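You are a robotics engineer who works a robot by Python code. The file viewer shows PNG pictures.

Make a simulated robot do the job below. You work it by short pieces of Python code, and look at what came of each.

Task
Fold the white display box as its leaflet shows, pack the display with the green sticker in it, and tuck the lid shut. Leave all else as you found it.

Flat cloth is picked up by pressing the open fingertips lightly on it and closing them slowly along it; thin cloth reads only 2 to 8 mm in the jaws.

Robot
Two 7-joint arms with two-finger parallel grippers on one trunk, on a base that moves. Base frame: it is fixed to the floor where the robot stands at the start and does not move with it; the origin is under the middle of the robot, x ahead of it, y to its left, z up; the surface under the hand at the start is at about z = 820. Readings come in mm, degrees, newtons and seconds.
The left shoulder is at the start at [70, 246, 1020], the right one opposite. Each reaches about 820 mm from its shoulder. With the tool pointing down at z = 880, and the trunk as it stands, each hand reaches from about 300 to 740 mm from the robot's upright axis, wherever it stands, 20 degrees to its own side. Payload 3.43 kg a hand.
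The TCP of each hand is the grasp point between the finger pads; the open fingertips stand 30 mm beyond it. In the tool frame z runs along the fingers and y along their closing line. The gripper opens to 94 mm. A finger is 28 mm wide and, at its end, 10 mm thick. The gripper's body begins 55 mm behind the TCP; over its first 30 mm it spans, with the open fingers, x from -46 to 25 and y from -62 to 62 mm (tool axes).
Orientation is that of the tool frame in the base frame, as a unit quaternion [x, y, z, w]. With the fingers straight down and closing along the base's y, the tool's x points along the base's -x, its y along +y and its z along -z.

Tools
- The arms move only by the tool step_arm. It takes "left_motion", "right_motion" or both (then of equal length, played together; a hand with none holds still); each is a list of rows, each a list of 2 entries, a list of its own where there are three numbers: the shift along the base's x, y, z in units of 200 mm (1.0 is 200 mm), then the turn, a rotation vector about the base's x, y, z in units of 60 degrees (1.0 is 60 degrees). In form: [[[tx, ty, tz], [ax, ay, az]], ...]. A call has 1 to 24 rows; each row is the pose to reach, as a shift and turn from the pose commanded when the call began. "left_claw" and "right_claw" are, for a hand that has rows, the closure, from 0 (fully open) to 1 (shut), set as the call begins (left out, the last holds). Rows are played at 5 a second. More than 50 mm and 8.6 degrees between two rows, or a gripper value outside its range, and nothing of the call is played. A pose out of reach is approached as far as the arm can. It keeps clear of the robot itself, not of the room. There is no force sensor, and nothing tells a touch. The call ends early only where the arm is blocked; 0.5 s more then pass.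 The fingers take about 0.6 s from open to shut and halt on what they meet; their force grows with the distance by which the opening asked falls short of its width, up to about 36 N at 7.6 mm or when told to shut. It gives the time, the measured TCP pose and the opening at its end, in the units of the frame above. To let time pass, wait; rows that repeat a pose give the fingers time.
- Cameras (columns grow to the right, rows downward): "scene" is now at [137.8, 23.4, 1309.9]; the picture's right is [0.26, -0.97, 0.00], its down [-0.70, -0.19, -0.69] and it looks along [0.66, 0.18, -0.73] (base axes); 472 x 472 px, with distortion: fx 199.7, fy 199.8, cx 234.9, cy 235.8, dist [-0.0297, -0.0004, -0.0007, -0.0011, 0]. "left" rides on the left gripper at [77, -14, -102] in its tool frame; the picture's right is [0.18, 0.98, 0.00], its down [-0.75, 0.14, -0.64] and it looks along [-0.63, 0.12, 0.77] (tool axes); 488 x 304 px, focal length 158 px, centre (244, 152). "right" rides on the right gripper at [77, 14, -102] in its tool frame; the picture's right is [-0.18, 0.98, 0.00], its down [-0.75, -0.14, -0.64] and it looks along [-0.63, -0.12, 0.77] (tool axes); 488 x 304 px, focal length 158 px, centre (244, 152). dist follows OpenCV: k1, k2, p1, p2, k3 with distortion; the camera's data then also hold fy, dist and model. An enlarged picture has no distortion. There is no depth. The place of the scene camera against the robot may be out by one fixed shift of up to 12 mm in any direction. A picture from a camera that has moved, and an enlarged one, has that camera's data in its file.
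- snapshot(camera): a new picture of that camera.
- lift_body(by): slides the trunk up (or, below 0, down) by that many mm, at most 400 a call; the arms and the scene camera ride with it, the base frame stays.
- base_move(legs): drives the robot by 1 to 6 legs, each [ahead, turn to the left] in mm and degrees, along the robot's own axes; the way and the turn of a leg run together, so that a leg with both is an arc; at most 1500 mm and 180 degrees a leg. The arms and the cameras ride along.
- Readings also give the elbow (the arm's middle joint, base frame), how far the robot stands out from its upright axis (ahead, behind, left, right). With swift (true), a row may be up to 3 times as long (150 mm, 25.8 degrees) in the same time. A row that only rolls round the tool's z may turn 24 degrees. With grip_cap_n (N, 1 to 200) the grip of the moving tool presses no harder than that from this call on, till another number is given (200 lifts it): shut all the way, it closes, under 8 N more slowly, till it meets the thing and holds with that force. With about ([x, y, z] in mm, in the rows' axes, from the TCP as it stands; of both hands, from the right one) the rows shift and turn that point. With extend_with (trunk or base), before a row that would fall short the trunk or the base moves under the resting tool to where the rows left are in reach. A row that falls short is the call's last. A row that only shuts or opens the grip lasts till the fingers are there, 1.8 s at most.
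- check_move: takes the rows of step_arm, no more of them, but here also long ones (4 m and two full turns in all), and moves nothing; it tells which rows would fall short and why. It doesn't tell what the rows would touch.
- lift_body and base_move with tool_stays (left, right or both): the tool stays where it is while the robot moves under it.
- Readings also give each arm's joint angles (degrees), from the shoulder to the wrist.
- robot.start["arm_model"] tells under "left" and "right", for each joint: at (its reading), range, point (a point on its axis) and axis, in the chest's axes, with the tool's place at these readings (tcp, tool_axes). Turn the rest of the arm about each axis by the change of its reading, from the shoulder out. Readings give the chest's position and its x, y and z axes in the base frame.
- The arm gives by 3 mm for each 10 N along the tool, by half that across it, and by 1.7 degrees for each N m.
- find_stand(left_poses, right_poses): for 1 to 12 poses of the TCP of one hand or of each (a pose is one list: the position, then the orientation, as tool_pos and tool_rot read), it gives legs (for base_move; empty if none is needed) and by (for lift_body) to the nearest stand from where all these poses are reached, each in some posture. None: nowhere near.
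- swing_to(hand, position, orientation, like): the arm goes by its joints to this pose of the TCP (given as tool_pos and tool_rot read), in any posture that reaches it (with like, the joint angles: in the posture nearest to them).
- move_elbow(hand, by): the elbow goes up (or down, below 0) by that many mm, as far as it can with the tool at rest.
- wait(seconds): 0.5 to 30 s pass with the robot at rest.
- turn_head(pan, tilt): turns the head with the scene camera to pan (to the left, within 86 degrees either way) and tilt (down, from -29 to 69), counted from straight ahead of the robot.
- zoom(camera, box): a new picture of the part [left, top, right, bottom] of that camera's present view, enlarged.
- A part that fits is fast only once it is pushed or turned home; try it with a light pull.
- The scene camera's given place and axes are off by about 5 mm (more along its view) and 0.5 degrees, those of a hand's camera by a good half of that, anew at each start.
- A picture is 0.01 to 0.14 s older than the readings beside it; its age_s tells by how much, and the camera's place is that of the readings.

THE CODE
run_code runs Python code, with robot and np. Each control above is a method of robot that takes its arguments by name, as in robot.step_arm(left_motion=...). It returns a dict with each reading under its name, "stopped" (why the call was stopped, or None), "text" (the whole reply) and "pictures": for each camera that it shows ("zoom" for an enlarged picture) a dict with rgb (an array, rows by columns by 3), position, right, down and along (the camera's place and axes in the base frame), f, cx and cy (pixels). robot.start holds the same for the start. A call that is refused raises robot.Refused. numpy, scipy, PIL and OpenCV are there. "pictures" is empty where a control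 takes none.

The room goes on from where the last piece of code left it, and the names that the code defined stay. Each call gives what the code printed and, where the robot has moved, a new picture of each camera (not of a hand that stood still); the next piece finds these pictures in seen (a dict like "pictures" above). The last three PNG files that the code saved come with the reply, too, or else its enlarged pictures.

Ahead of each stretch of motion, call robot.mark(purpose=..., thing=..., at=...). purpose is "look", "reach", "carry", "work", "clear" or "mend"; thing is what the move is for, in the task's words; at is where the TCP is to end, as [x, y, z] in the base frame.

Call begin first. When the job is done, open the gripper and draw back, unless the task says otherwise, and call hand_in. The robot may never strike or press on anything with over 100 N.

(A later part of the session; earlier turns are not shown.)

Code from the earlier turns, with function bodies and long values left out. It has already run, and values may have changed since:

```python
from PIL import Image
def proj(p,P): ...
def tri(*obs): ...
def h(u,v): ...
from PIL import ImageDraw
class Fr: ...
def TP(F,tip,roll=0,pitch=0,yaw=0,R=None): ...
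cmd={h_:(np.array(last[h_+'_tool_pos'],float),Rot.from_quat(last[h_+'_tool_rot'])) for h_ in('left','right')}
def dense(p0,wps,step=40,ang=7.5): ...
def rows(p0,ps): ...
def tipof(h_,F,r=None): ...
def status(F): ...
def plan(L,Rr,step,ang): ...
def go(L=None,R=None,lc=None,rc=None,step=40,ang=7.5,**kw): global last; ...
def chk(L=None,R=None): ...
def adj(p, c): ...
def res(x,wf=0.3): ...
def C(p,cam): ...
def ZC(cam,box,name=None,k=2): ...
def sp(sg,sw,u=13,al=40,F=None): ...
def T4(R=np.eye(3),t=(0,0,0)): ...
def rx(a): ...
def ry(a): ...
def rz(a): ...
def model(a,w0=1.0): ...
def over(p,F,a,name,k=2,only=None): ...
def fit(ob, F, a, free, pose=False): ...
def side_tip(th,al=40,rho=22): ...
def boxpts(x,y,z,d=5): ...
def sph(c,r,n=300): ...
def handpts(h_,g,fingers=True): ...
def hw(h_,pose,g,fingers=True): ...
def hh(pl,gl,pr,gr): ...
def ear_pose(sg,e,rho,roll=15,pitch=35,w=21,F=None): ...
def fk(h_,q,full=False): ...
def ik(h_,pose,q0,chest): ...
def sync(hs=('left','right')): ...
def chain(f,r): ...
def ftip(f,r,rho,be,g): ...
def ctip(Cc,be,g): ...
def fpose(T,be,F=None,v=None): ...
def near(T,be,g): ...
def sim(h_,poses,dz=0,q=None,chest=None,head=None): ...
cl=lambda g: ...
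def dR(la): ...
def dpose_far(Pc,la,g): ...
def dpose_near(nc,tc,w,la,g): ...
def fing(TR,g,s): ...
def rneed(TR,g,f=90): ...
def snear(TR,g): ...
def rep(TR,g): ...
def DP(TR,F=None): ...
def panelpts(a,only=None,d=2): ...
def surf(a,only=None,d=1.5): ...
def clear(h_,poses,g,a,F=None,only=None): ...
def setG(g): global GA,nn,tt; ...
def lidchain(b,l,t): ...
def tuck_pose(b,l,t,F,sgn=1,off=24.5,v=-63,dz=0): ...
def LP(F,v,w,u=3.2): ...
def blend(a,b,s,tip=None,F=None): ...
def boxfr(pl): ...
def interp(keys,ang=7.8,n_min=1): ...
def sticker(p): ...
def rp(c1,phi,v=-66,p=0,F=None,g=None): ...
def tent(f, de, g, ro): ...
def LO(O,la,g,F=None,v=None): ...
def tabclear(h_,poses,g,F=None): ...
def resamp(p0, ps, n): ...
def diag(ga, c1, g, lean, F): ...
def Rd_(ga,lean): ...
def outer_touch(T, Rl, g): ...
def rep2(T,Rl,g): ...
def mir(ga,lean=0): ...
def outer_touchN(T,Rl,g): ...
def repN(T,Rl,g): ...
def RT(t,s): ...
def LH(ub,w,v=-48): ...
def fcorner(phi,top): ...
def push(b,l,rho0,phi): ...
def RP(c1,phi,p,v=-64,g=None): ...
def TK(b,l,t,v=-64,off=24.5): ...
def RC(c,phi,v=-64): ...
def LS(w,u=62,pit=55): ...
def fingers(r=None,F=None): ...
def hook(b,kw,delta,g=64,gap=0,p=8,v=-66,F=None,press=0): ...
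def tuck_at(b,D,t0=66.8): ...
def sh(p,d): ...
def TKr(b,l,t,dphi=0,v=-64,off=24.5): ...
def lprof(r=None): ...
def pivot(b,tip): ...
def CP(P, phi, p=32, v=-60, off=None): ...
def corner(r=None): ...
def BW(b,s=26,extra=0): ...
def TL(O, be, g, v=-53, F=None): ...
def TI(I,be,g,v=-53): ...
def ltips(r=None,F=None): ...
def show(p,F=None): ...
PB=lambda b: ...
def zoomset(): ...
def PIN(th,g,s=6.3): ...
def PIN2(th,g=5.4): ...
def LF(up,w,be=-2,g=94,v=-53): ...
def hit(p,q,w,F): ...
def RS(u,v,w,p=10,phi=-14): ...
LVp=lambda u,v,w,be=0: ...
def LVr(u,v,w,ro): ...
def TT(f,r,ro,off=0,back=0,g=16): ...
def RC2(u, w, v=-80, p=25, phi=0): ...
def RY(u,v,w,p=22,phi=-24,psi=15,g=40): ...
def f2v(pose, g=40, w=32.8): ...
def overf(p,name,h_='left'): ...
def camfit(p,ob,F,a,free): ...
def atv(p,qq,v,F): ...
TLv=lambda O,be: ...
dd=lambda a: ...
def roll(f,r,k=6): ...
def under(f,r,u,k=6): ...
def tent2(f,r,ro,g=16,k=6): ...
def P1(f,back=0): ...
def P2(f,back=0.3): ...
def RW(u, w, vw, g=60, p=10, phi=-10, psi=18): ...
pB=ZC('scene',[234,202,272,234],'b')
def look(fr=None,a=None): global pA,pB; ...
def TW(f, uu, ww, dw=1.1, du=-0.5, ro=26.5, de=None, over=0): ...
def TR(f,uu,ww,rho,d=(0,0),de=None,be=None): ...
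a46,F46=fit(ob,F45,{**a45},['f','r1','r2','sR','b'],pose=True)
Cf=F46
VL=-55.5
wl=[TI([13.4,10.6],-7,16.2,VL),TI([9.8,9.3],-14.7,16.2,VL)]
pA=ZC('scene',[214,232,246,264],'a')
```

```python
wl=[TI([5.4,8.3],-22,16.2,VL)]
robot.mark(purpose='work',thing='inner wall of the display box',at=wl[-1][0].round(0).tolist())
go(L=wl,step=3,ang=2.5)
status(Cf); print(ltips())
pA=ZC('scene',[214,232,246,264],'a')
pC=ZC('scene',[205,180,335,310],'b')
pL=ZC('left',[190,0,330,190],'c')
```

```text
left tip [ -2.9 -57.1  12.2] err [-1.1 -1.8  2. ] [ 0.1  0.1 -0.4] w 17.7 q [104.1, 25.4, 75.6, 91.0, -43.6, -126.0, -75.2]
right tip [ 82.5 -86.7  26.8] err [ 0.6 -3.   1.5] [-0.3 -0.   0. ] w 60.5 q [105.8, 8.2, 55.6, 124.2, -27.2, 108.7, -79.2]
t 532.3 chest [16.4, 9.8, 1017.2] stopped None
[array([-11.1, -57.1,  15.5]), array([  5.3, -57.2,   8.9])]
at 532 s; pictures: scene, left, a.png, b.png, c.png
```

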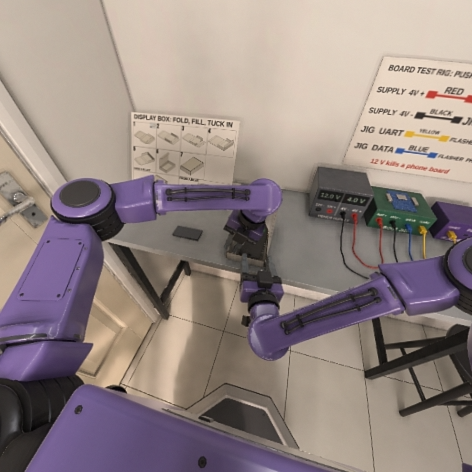

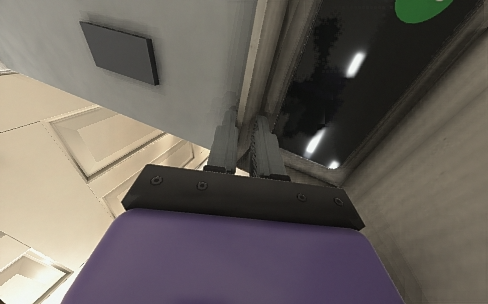

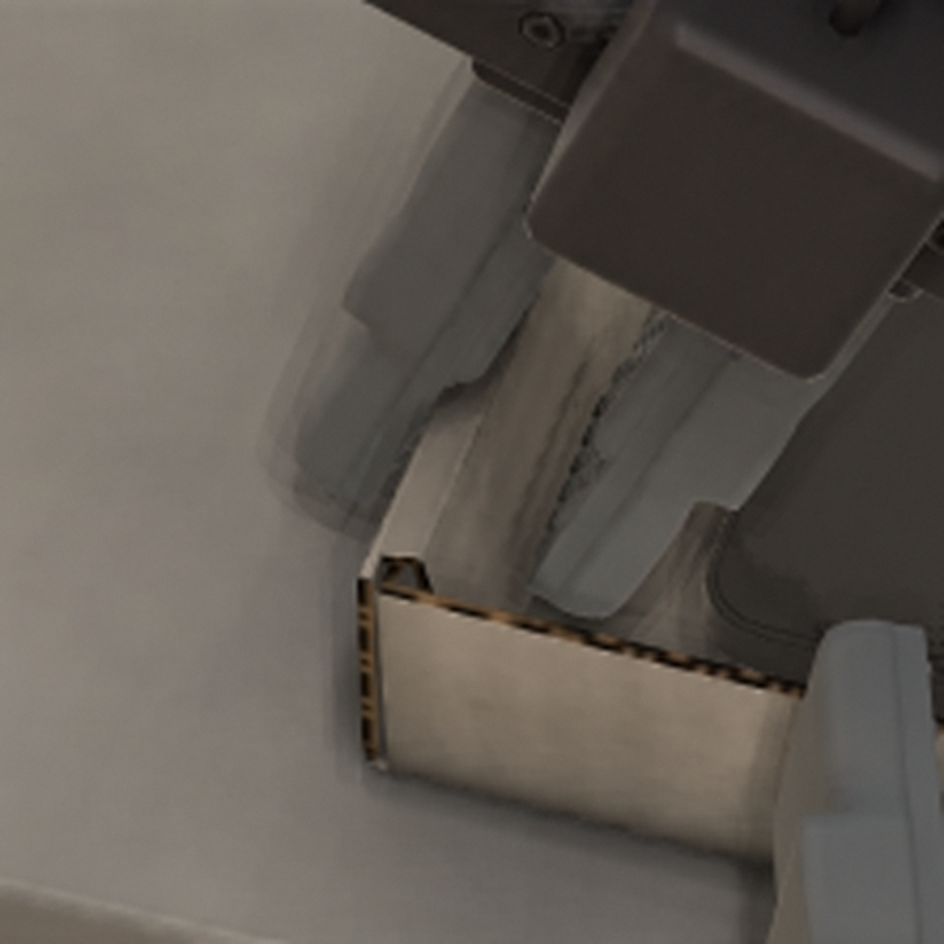

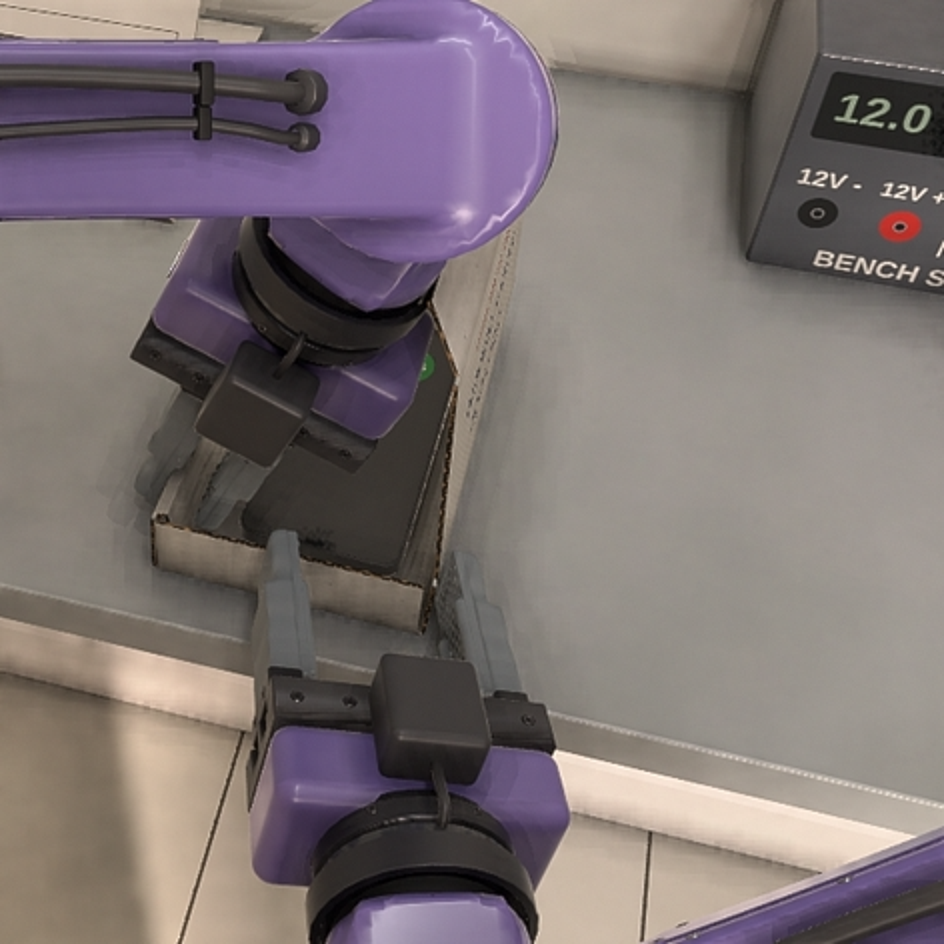

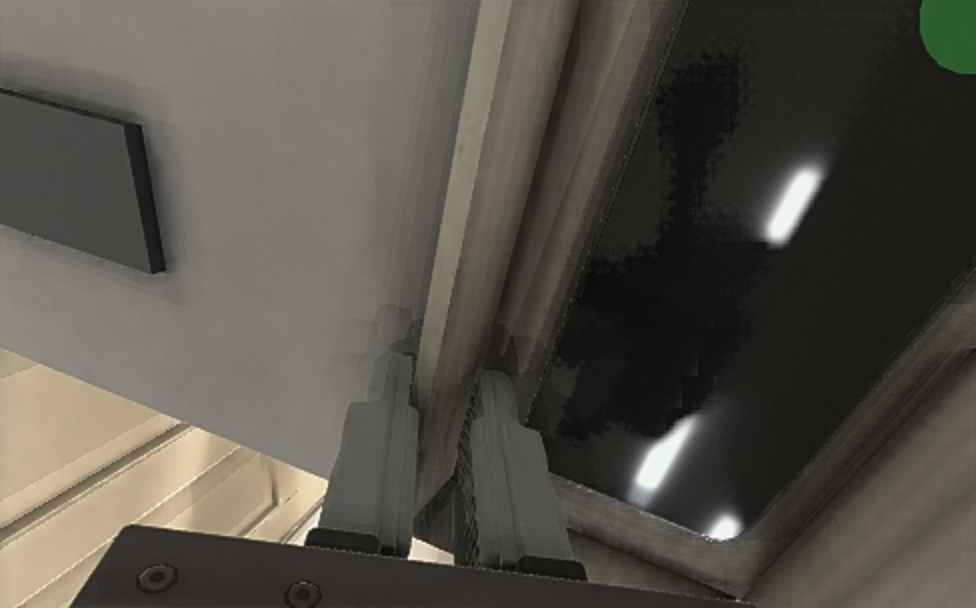

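```python
pS=ZC('scene',[236,248,278,280],'c')
pZ=ZC('scene',[222,244,238,260],'a')
im=Image.open('a.png').convert('RGB'); Image.fromarray(np.clip(np.array(im).astype(float)*2.0-40,0,255).astype('uint8')).save('a.png')
pL2=ZC('left',[235,0,315,130],'b')
im=Image.open('b.png').convert('RGB'); Image.fromarray(np.clip(np.array(im).astype(float)*2.2-60,0,255).astype('uint8')).save('b.png')
```

```text
at 532 s; pictures: c.png, a.png, b.png
```

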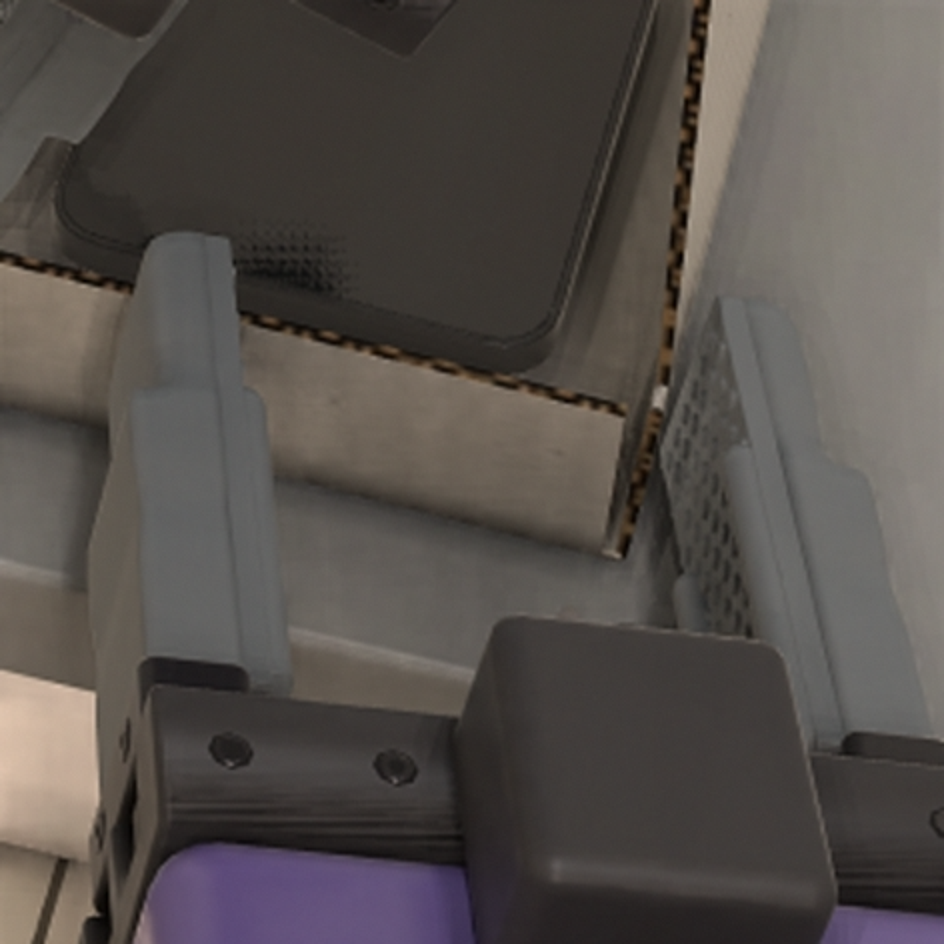

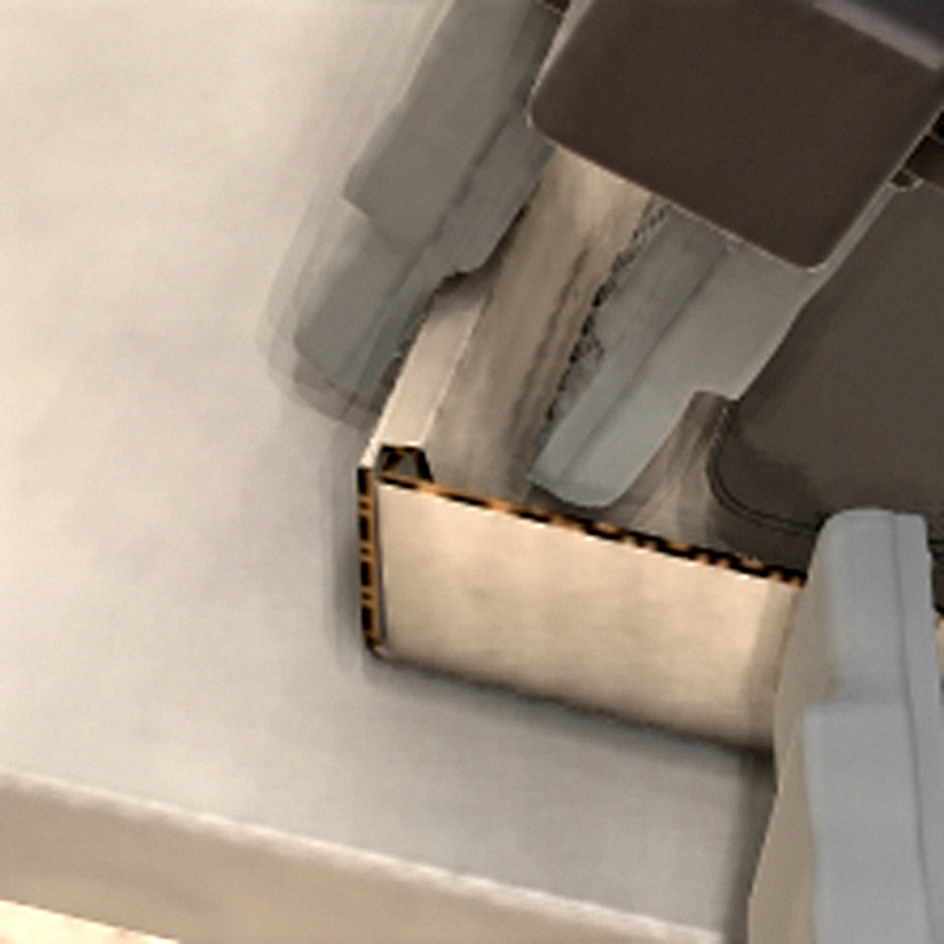

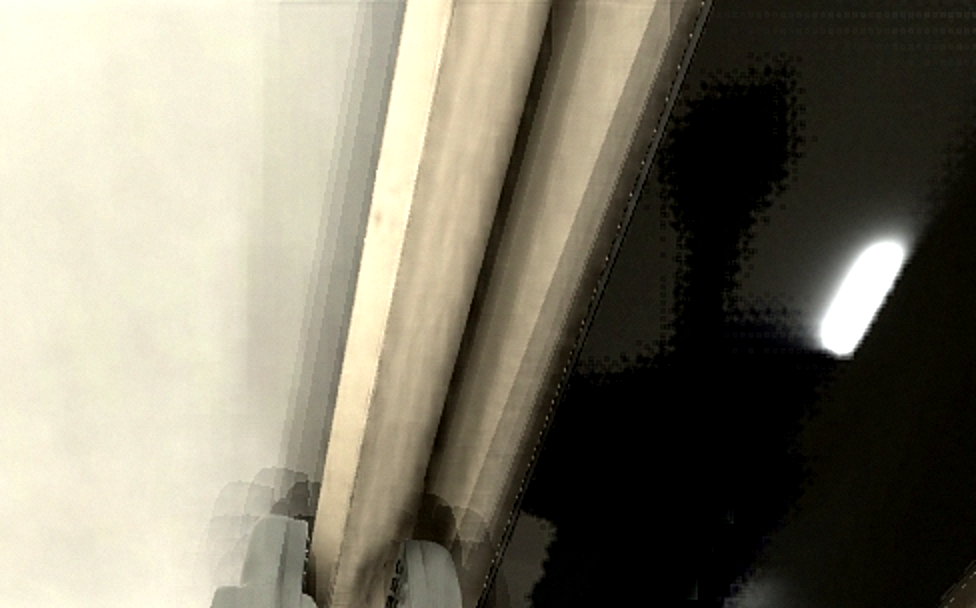

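```python
ob=[(pA,'front',0,(373,766)),(pA,'front',1,(364,579)),(pA,'inner',0,(420,561)),(pA,'sideR',1,(382,592)),(pS,'back',0,(620,556)),(pS,'back',1,(657,410)),(pS,'sideR',2,(624,410))]
a47,F47=fit(ob,F46,{**a46,'r1':70,'r2':105},['f','r1','sR','b'],pose=True)
F47=Fr(F47.w([0,0,0]),F47.th)
print(model(a47)['inner'][0].round(1))
for v in (-72,-70,-68): print(v,atv(pA,(530,594),v,F47))
print(ltips(F=F47))
for r in (170,174,178):
    a={**a47,'r2':r-a47['r1']}; Q=model(a)['inner']; print(r,Q[3].round(1),((proj(pL2,F47.w(np.array([Q[0]*[1,0,1],Q[6],Q[7]])))+.5)*2-.5).round(0).tolist())
```

```text
{'f': 91.1, 'r1': 84.6, 'sR': 87.1, 'b': 86.8, 'du': -2.3, 'dv': -0.1, 'dth': -0.2} res mm [0.1, 0.3, 0.5, -0.3, -0.5, 0.1, -0.7, -0.4, -0.6, 0.1, 0.1, -0.3, 1.0, 0.4]
[  4.6 -91.5  34.3]
-72 [ 10.3 -72.    7.7]
-70 [  9.7 -70.    5.1]
-68 [  9.  -68.    2.4]
[array([ -8.6, -57. ,  15.5]), array([  7.8, -57. ,   8.9])]
170 [  9.7 -67.    2. ] [[381.0, 311.0], [541.0, 11.0], [551.0, -5.0]]
174 [  7.4 -67.    1.7] [[381.0, 311.0], [527.0, 8.0], [536.0, -8.0]]
178 [  5.1 -67.    1.6] [[381.0, 311.0], [512.0, 6.0], [520.0, -11.0]]
at 532 s; pictures: none, as the robot has not moved
```

```python
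Cf=F47; VL=-55.3
print(Cf.l(cmd['left'][0]).round(1),Cf.l(TI([7.8,8.3],-22,16.2,VL)[0]).round(1))
wl=[TI([7.6,11.0],-23,16.2,VL),TI([5.6,12.0],-28,16.2,VL)]
print([hh(p,16,cmd['right'],60) for p in wl]); chk(L=wl)
robot.mark(purpose='work',thing='inner wall of the display box',at=wl[-1][0].round(0).tolist())
go(L=wl,step=2,ang=2)
status(Cf); print(ltips())
def look2():
    global pA,pS,pL2
    pA=ZC('scene',[214,232,246,264],'a'); pS=ZC('scene',[236,248,278,280],'b'); pL2=ZC('left',[235,0,315,130],'c')
    im=Image.open('c.png').convert('RGB'); Image.fromarray(np.clip(np.array(im).astype(float)*2.0-50,0,255).astype('uint8')).save('c.png')
look2()
```

```text
[ 12.  -55.3  38. ] [ 11.9 -55.3  38. ]
[np.float64(24.0), np.float64(23.0)]
every row is in reach
left tip [ -1.5 -56.4  15.2] err [-0.3 -1.1  0.5] [-0.  -0.1 -0.3] w 17.7 q [106.5, 21.2, 71.7, 88.9, -40.9, -129.4, -72.7]
right tip [ 85.8 -85.8  26.9] err [ 1.3 -2.6  1.5] [-0.1 -0.   0. ] w 60.5 q [105.9, 8.2, 55.5, 124.1, -27.3, 108.6, -79.2]
t 533.8 chest [16.5, 10.0, 1017.2] stopped None
[array([ -9.3, -56.3,  19.3]), array([  6.4, -56.4,  11. ])]
at 534 s; pictures: scene, left, a.png, b.png, c.png
```

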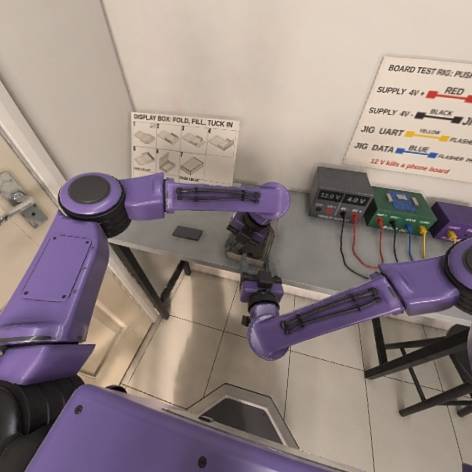

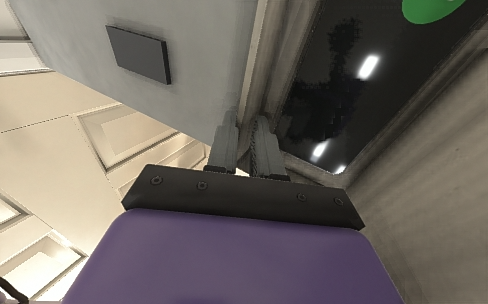

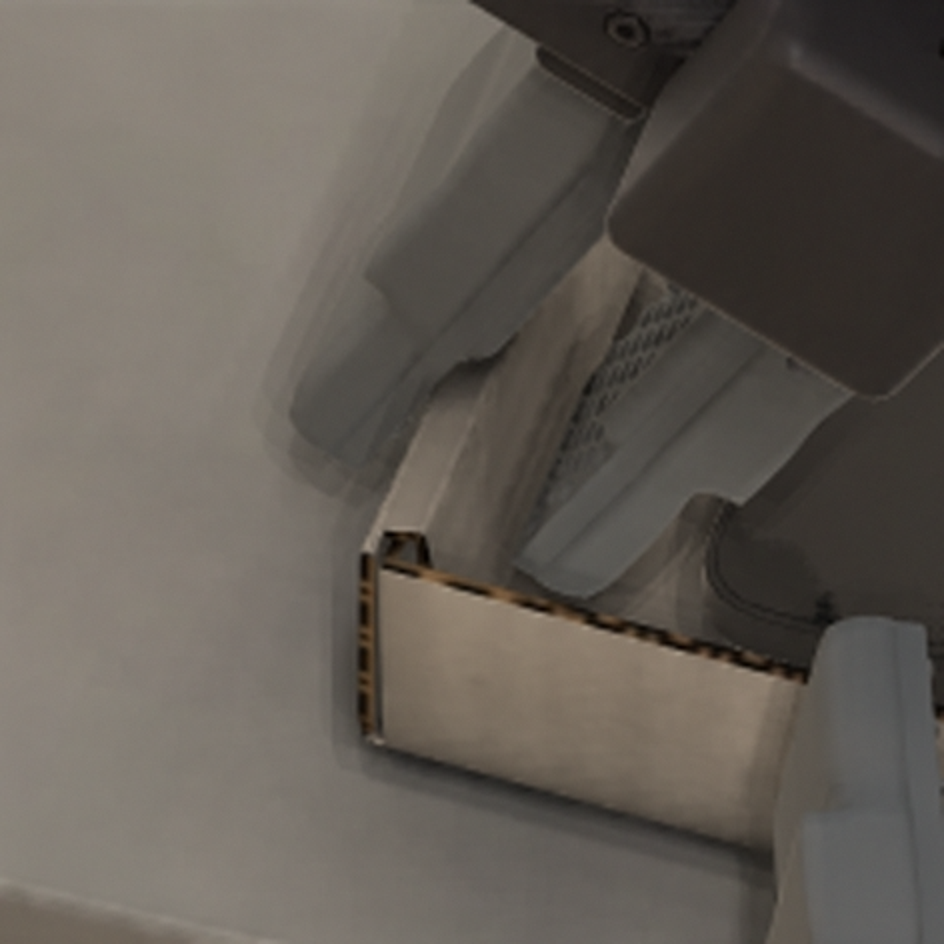

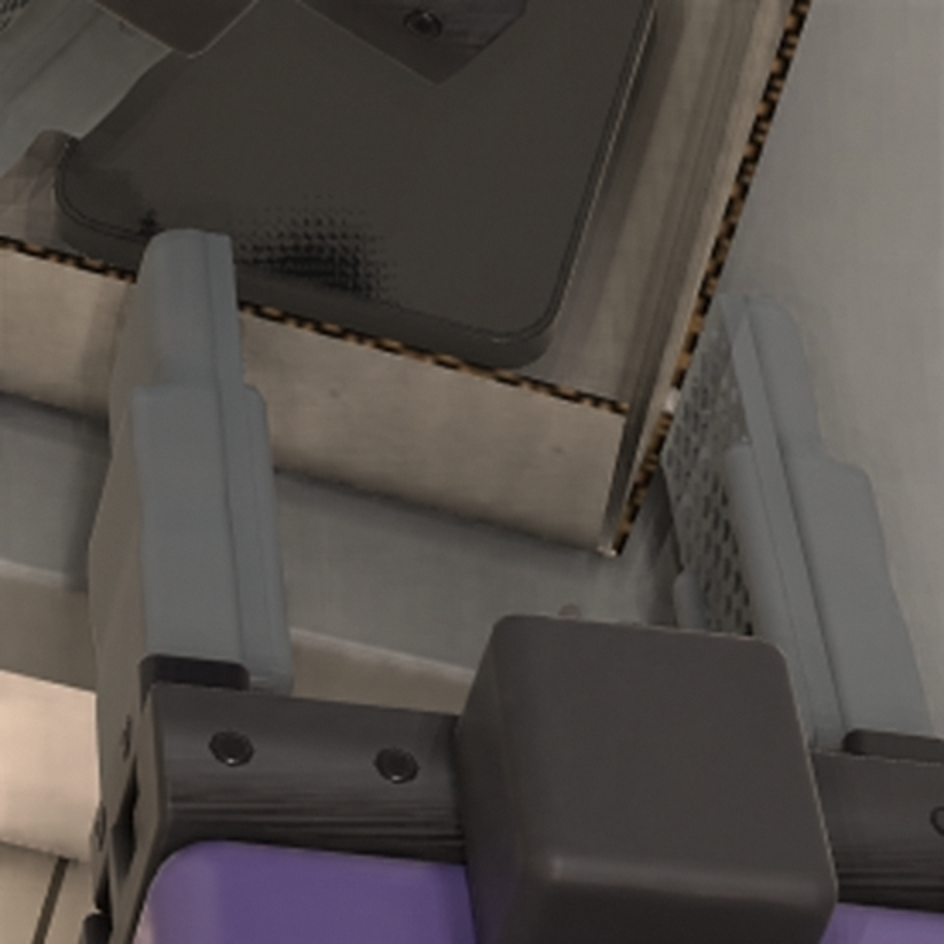

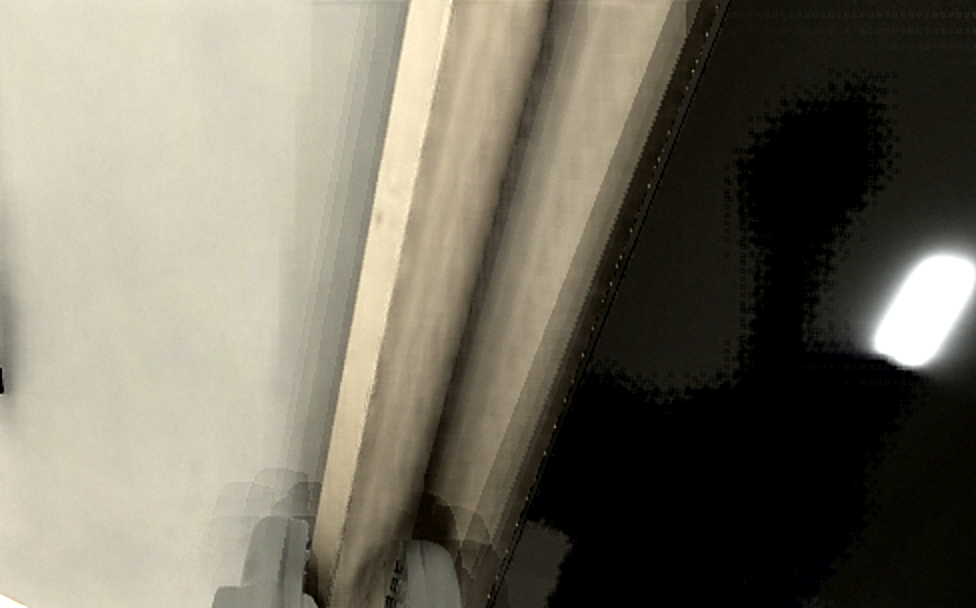

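```python
def raysUW(p,qs,F):
    o=F.l(np.array(p['position'])); out=[]
    for q in qs:
        x,y=h(*q); d=F.R.T@(np.array(p['along'])+(x-p['cx'])/p['f']*np.array(p['right'])+(y-p['cy'])/p['f']*np.array(p['down']))
        out.append(d[0]/-d[2])
    return o,np.array(out)
def edges(p,y):
    g=np.array(Image.fromarray(p['rgb']).resize((p['rgb'].shape[1]*2,p['rgb'].shape[0]*2),Image.BICUBIC)).astype(float).mean(2)[y-2:y+3].mean(0)
    return g
import matplotlib
for y in (60,250,400):
    g=edges(pL2,y); dg=np.abs(np.convolve(g,[1,1,0,-1,-1],'same')); 
    pk=[i for i in range(300,760) if dg[i]==dg[i-5:i+6].max() and dg[i]>6]
    o,t=raysUW(pL2,[(x,y) for x in pk],Cf)
    print(y,o.round(1)); print([(x,int(g[x+4]-g[x-4]),round(o[0]+k*(o[2]-37.5),1),round(o[0]+k*(o[2]-6.5),1)) for x,k in zip(pk,t)])
```

```text
Traceback (most recent call last):
  File "code298", line 10, in <module>
    import matplotlib
ModuleNotFoundError: No module named 'matplotlib'
at 534 s; pictures: none, as the robot has not moved
```

```python
for y in (60,250,400):
    g=edges(pL2,y); dg=np.abs(np.convolve(g,[1,1,0,-1,-1],'same')); 
    pk=[i for i in range(300,760) if dg[i]==dg[i-5:i+6].max() and dg[i]>6]
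    o,t=raysUW(pL2,[(x,y) for x in pk],Cf)
    print(y,o.round(1)); print([(x,int(g[x+4]-g[x-4]),float(round(o[0]+k*(o[2]-37.5),1)),float(round(o[0]+k*(o[2]-6.5),1))) for x,k in zip(pk,t)])
```

```text
60 [ 49.9  23.1 141.5]
[(350, -5, -5.4, -21.8), (358, -3, -4.3, -20.4), (372, -6, -2.5, -18.1), (389, -6, -0.3, -15.2), (399, 44, 1.0, -13.6), (440, -32, 6.1, -7.0), (459, 6, 8.4, -4.0), (471, -4, 9.8, -2.2), (510, -8, 14.3, 3.7), (519, -10, 15.3, 5.0), (535, -18, 17.1, 7.3), (542, 2, 17.8, 8.3), (550, 11, 18.7, 9.4), (561, 11, 19.9, 11.0), (579, 12, 21.8, 13.5), (649, -24, 29.0, 22.8), (665, -8, 30.6, 24.8), (676, -31, 31.6, 26.2), (695, 0, 33.5, 28.6), (705, -1, 34.4, 29.8)]
250 [ 49.9  23.1 141.5]
[(316, -5, -6.4, -23.2), (324, -3, -5.2, -21.6), (336, -6, -3.4, -19.3), (355, -6, -0.6, -15.6), (365, 42, 0.9, -13.7), (401, -32, 6.0, -7.1), (419, 6, 8.4, -3.9), (443, 2, 11.6, 0.2), (452, -6, 12.8, 1.8), (474, -13, 15.7, 5.5), (483, -14, 16.8, 7.0), (498, 13, 18.7, 9.4), (509, 11, 20.0, 11.2), (528, 10, 22.4, 14.2), (546, 6, 24.5, 16.9), (575, -19, 27.9, 21.3), (592, -7, 29.8, 23.8), (603, -28, 31.0, 25.4), (629, -8, 33.9, 29.1), (759, -5, 47.0, 46.2)]
400 [ 49.9  23.1 141.5]
[(310, -7, -3.9, -20.0), (328, -7, -0.9, -16.1), (338, 39, 0.7, -14.0), (369, -33, 5.7, -7.5), (387, 7, 8.4, -3.9), (397, -3, 10.0, -1.9), (414, -12, 12.5, 1.3), (431, -15, 15.0, 4.6), (444, -18, 16.8, 7.0), (457, 13, 18.7, 9.4), (469, 9, 20.3, 11.5), (487, 7, 22.8, 14.7), (517, -11, 26.8, 19.9), (526, -4, 27.9, 21.4), (534, -7, 28.9, 22.7), (544, -16, 30.2, 24.4), (552, -13, 31.2, 25.7), (566, 0, 32.9, 27.9), (588, 6, 35.6, 31.4), (596, 0, 36.6, 32.6), (604, 1, 37.5, 33.8), (617, 0, 39.0, 35.8), (628, 1, 40.3, 37.4), (636, 1, 41.2, 38.6), (644, 4, 42.1, 39.8), (653, 5, 43.1, 41.1), (673, -10, 45.3, 44.0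), (689, -5, 47.0, 46.2), (697, 0, 47.9, 47.3), (713, 0, 49.6, 49.5), (722, -4, 50.5, 50.7), (731, 5, 51.4, 51.9), (737, -6, 52.0, 52.7)]
at 534 s; pictures: none, as the robot has not moved
```

```python
wl=[TI([4.8,11.6],-30,16.2,VL),TI([4.8,6.5],-30,16.2,VL)]
robot.mark(purpose='work',thing='tabs of the inner wall into their slots',at=wl[-1][0].round(0).tolist())
go(L=wl,step=2,ang=2)
status(Cf); print(ltips()); look2()
```

```text
left tip [ -3.4 -57.9  12.5] err [-1.5 -2.7  3.1] [ 0.   0.1 -0.4] w 17.7 q [106.9, 19.8, 70.1, 88.4, -40.5, -130.2, -71.7]
right tip [ 85.6 -86.   26.9] err [ 1.2 -2.8  1.5] [-0.1 -0.1  0.1] w 60.5 q [105.8, 8.2, 55.5, 124.1, -27.3, 108.6, -79.1]
t 535.0 chest [16.2, 10.0, 1017.3] stopped None
[array([-11. , -57.8,  17. ]), array([  4.3, -57.9,   8.1])]
at 535 s; pictures: scene, a.png, b.png, c.png
```

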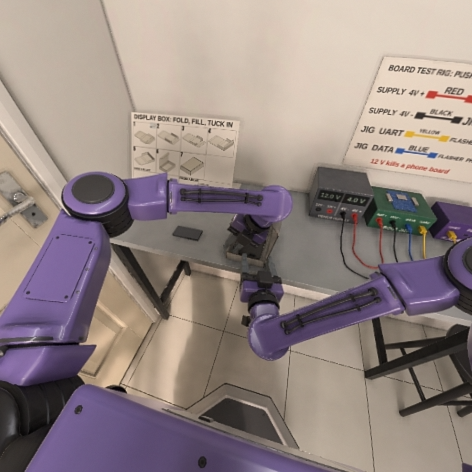

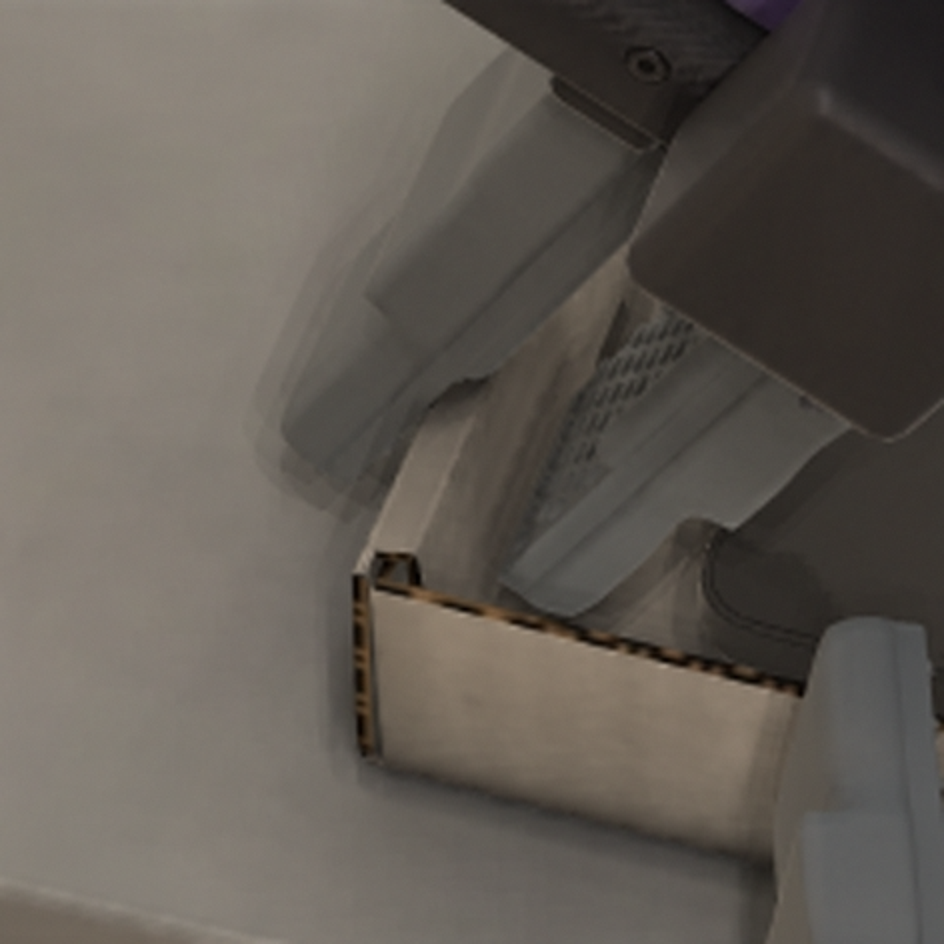

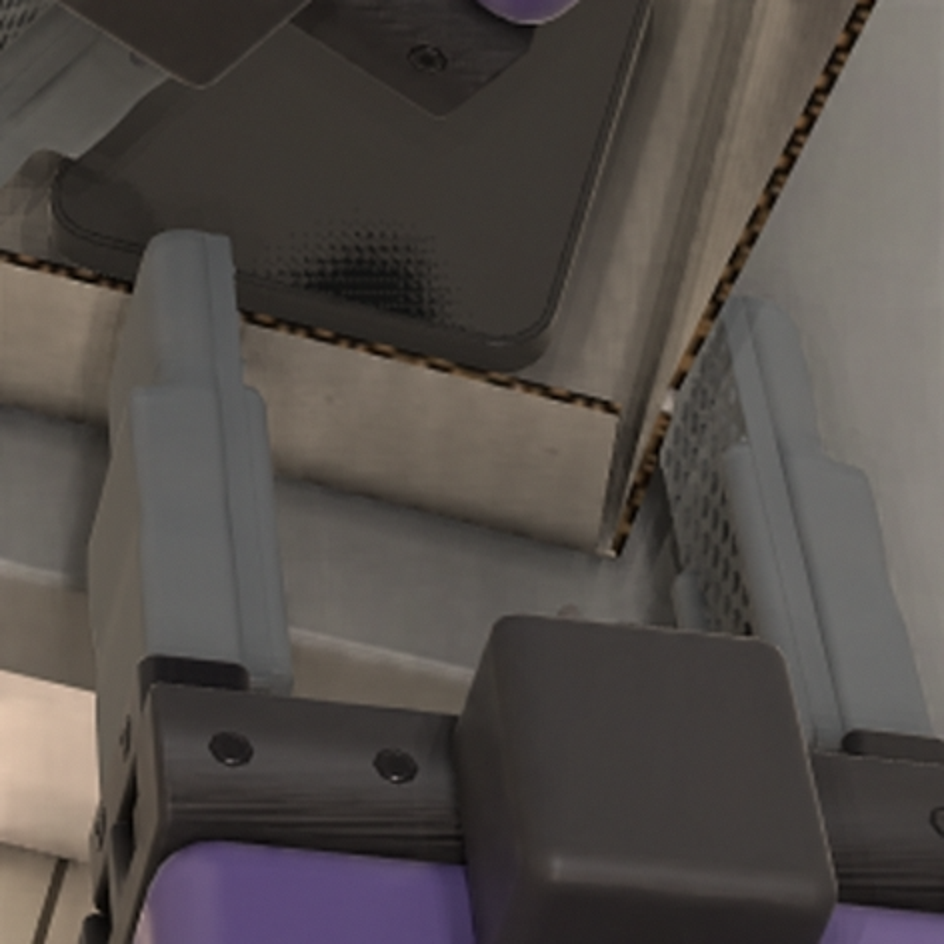

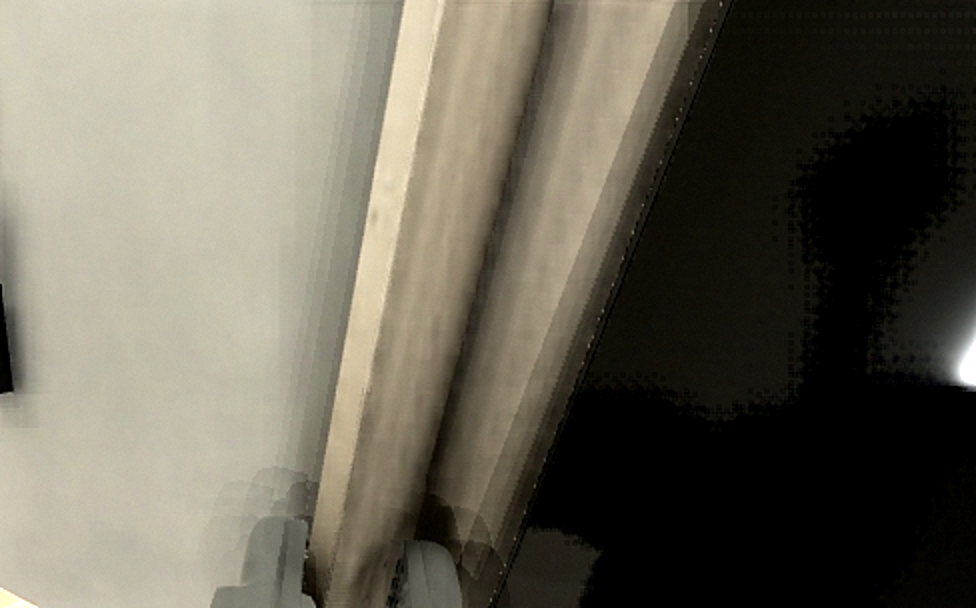

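```python
ob=[(pA,'front',0,(367,762)),(pA,'front',1,(358,575)),(pA,'inner',0,(412,558)),(pA,'sideR',1,(376,585)),(pS,'back',0,(614,555)),(pS,'back',1,(665,412)),(pS,'sideR',2,(617,409))]
a48,F48=fit(ob,F47,{**a47,'r1':85,'r2':95},['f','r1','sR','b'],pose=True)
print(model(a48)['inner'][0].round(1))
for y in (60,400):
    g=edges(pL2,y); dg=np.abs(np.convolve(g,[1,1,0,-1,-1],'same')); 
    pk=[i for i in range(300,720) if dg[i]==dg[i-5:i+6].max() and dg[i]>9]
    o,t=raysUW(pL2,[(x,y) for x in pk],F48)
    print(y,o.round(1)); print([(x,int(g[x+4]-g[x-4]),float(round(o[0]+k*(o[2]-34.8),1)),float(round(o[0]+k*(o[2]-3),1))) for x,k in zip(pk,t)])
pZ=ZC('scene',[225,249,229,253],'a')
im=Image.open('a.png').convert('RGB'); w_,h_=im.size; c=(proj(pZ,F48.w([2,-92,33]))[0]+.5)*2
im=im.crop((int(c[0]-60),int(c[1]-60),int(c[0]+60),int(c[1]+60))).resize((840,840),Image.BICUBIC); im=Image.fromarray(np.clip(np.array(im).astype(float)*1.8-20,0,255).astype('uint8'))
dr=ImageDraw.Draw(im)
for r1,col in((75,'cyan'),(90,'red')):
    M=model({**a48,'r1':r1,'r2':180-r1}); Q=np.array([M['ridge'][0]-[0,0,5],M['ridge'][0],M['inner'][0],M['inner'][0]+(M['inner'][1]-M['inner'][0])*0.15])
    q=((proj(pZ,F48.w(Q))+.5)*2-[int(c[0]-60),int(c[1]-60)])*7; dr.line([tuple(x) for x in q],fill=col)
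im.save('a.png')
pR=ZC('right',[305,85,345,125],'b')
```

```text
{'f': 90.9, 'r1': 87.2, 'sR': 87.3, 'b': 83.6, 'du': -0.6, 'dv': 0.4, 'dth': -0.2} res mm [0.1, 0.3, 0.4, -0.3, -0.4, 0.0, -0.6, -0.2, -0.7, 0.1, 0.1, -0.2, 1.0, 0.2]
[  4.5 -91.5  34.1]
60 [ 52.8  21.5 136.6]
[(345, -4, -6.7, -25.3), (354, -3, -5.4, -23.6), (366, -7, -3.8, -21.5), (385, -6, -1.3, -18.3), (394, 43, -0.2, -16.7), (432, -27, 4.6, -10.4), (519, -10, 14.9, 3.0), (536, -12, 16.8, 5.5), (551, 11, 18.4, 7.7), (563, 6, 19.7, 9.4), (581, 11, 21.6, 11.9), (652, -23, 28.9, 21.4), (679, -31, 31.5, 24.8), (707, -5, 34.1, 28.3)]
400 [ 52.8  21.5 136.6]
[(305, -7, -5.2, -23.3), (325, -7, -1.8, -18.9), (326, -7, -1.6, -18.6), (334, 37, -0.3, -16.9), (364, -21, 4.6, -10.5), (383, 7, 7.6, -6.6), (414, -11, 12.3, -0.4), (435, -11, 15.3, 3.6), (446, -19, 16.9, 5.7), (459, 15, 18.7, 8.1), (489, 8, 22.8, 13.5), (520, -11, 26.9, 18.8), (537, -7, 29.1, 21.6), (549, -18, 30.6, 23.6), (568, -12, 32.9, 26.7), (574, -13, 33.6, 27.6), (588, 0, 35.3, 29.8), (596, 2, 36.2, 31.0), (617, 0, 38.7, 34.2), (633, 1, 40.5, 36.6), (641, 0, 41.4, 37.8), (649, 0, 42.2, 38.9), (660, 2, 43.4, 40.5), (669, 3, 44.4, 41.8)]
at 535 s; pictures: a.png, b.png
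```

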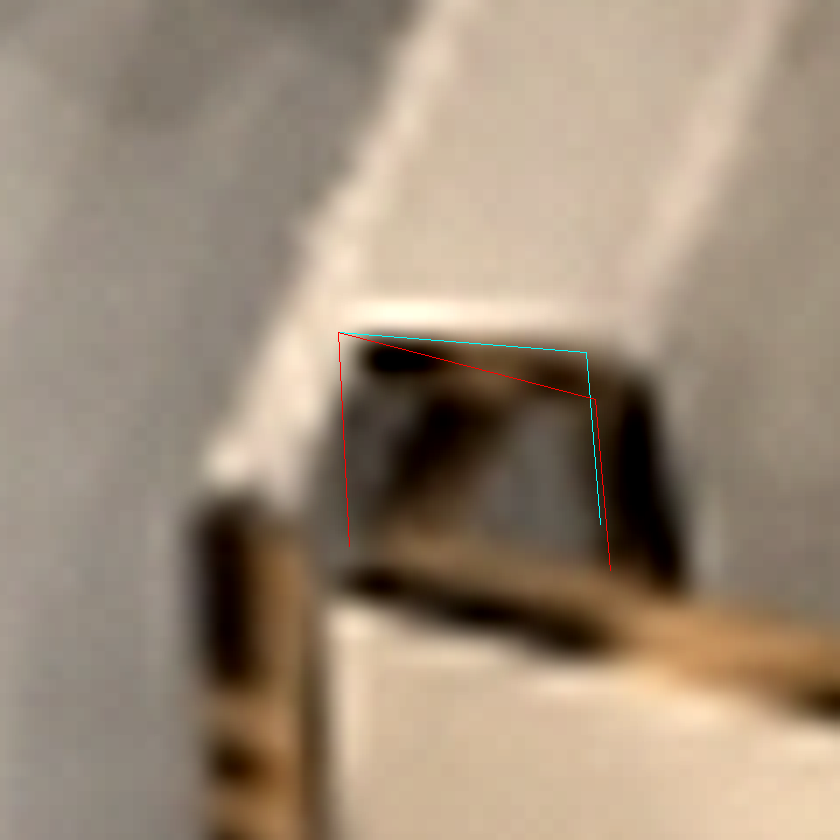

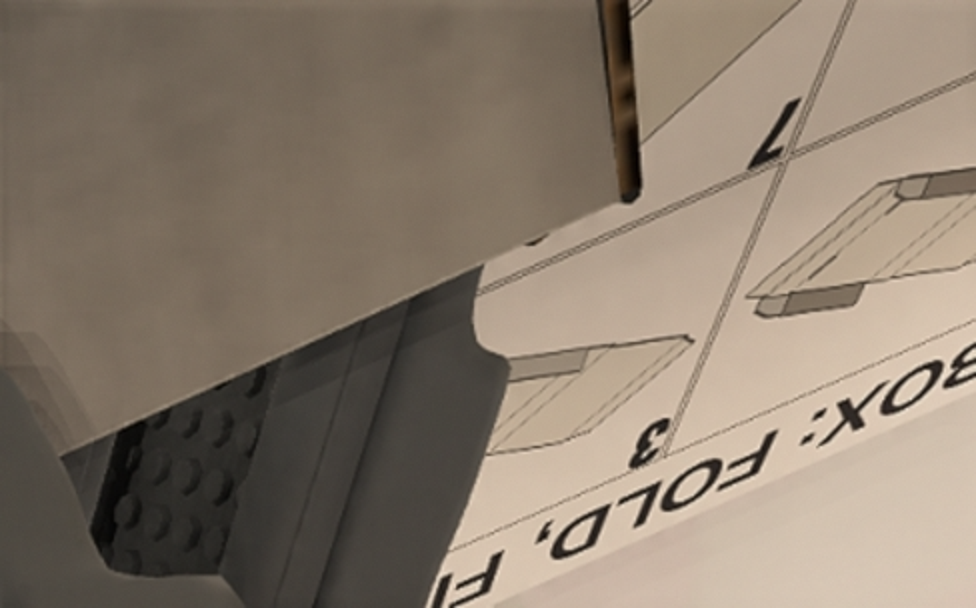

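```python
Cf=F48
print(Cf.l(cmd['left'][0]).round(1),Cf.l(TI([5.4,6.5],-30,16.2,-55.5)[0]).round(1)); VL=-55.5
wl=[TI([8.8,8.6],-22,16.2,VL)]
robot.mark(purpose='work',thing='check that the inner wall is locked',at=wl[-1][0].round(0).tolist())
go(L=wl,step=2,ang=3)
status(Cf); print(ltips()); look2()
def meas(F,ys=(60,400),wt=34.8,wb=3):
    for y in ys:
        g=edges(pL2,y); dg=np.abs(np.convolve(g,[1,1,0,-1,-1],'same')); 
        pk=[i for i in range(300,720) if dg[i]==dg[i-5:i+6].max() and dg[i]>20]
        o,t=raysUW(pL2,[(x,y) for x in pk],F)
        print(y,[(x,int(g[x+4]-g[x-4]),float(round(o[0]+k*(o[2]-wt),1)),float(round(o[0]+k*(o[2]-wb),1))) for x,k in zip(pk,t)])
meas(Cf)
```

```text
[ 14.  -55.6  35.4] [ 13.8 -55.5  35.4]
left tip [ -1.3 -58.2  11.5] err [-2.6 -2.8  0.9] [ 0.   0.8 -0.1] w 16.5 q [103.8, 24.9, 75.6, 90.6, -43.7, -126.8, -74.9]
right tip [ 86.1 -86.3  27.1] err [ 0.9 -2.9  1.7] [-0.1 -0.1  0.2] w 60.5 q [105.7, 8.1, 55.3, 124.0, -27.5, 108.7, -79.1]
t 536.0 chest [17.7, 8.7, 1019.5] stopped None
[array([ -8.9, -58.2,  14.7]), array([  6.3, -58.3,   8.3])]
60 [(401, 52, 1.2, -10.3), (444, -28, 6.2, -3.7), (521, -28, 14.9, 7.5), (639, -22, 27.1, 23.4), (669, -26, 30.0, 27.2), (688, 3, 31.9, 29.6), (696, -11, 32.6, 30.6)]
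400 [(339, 52, 0.9, -10.6), (372, -44, 5.9, -4.1), (426, -18, 13.7, 6.0), (433, -24, 14.7, 7.3), (511, -13, 25.2, 20.9), (539, -21, 28.7, 25.5), (570, -10, 32.6, 30.5)]
at 536 s; pictures: scene, left, a.png, b.png, c.png
```

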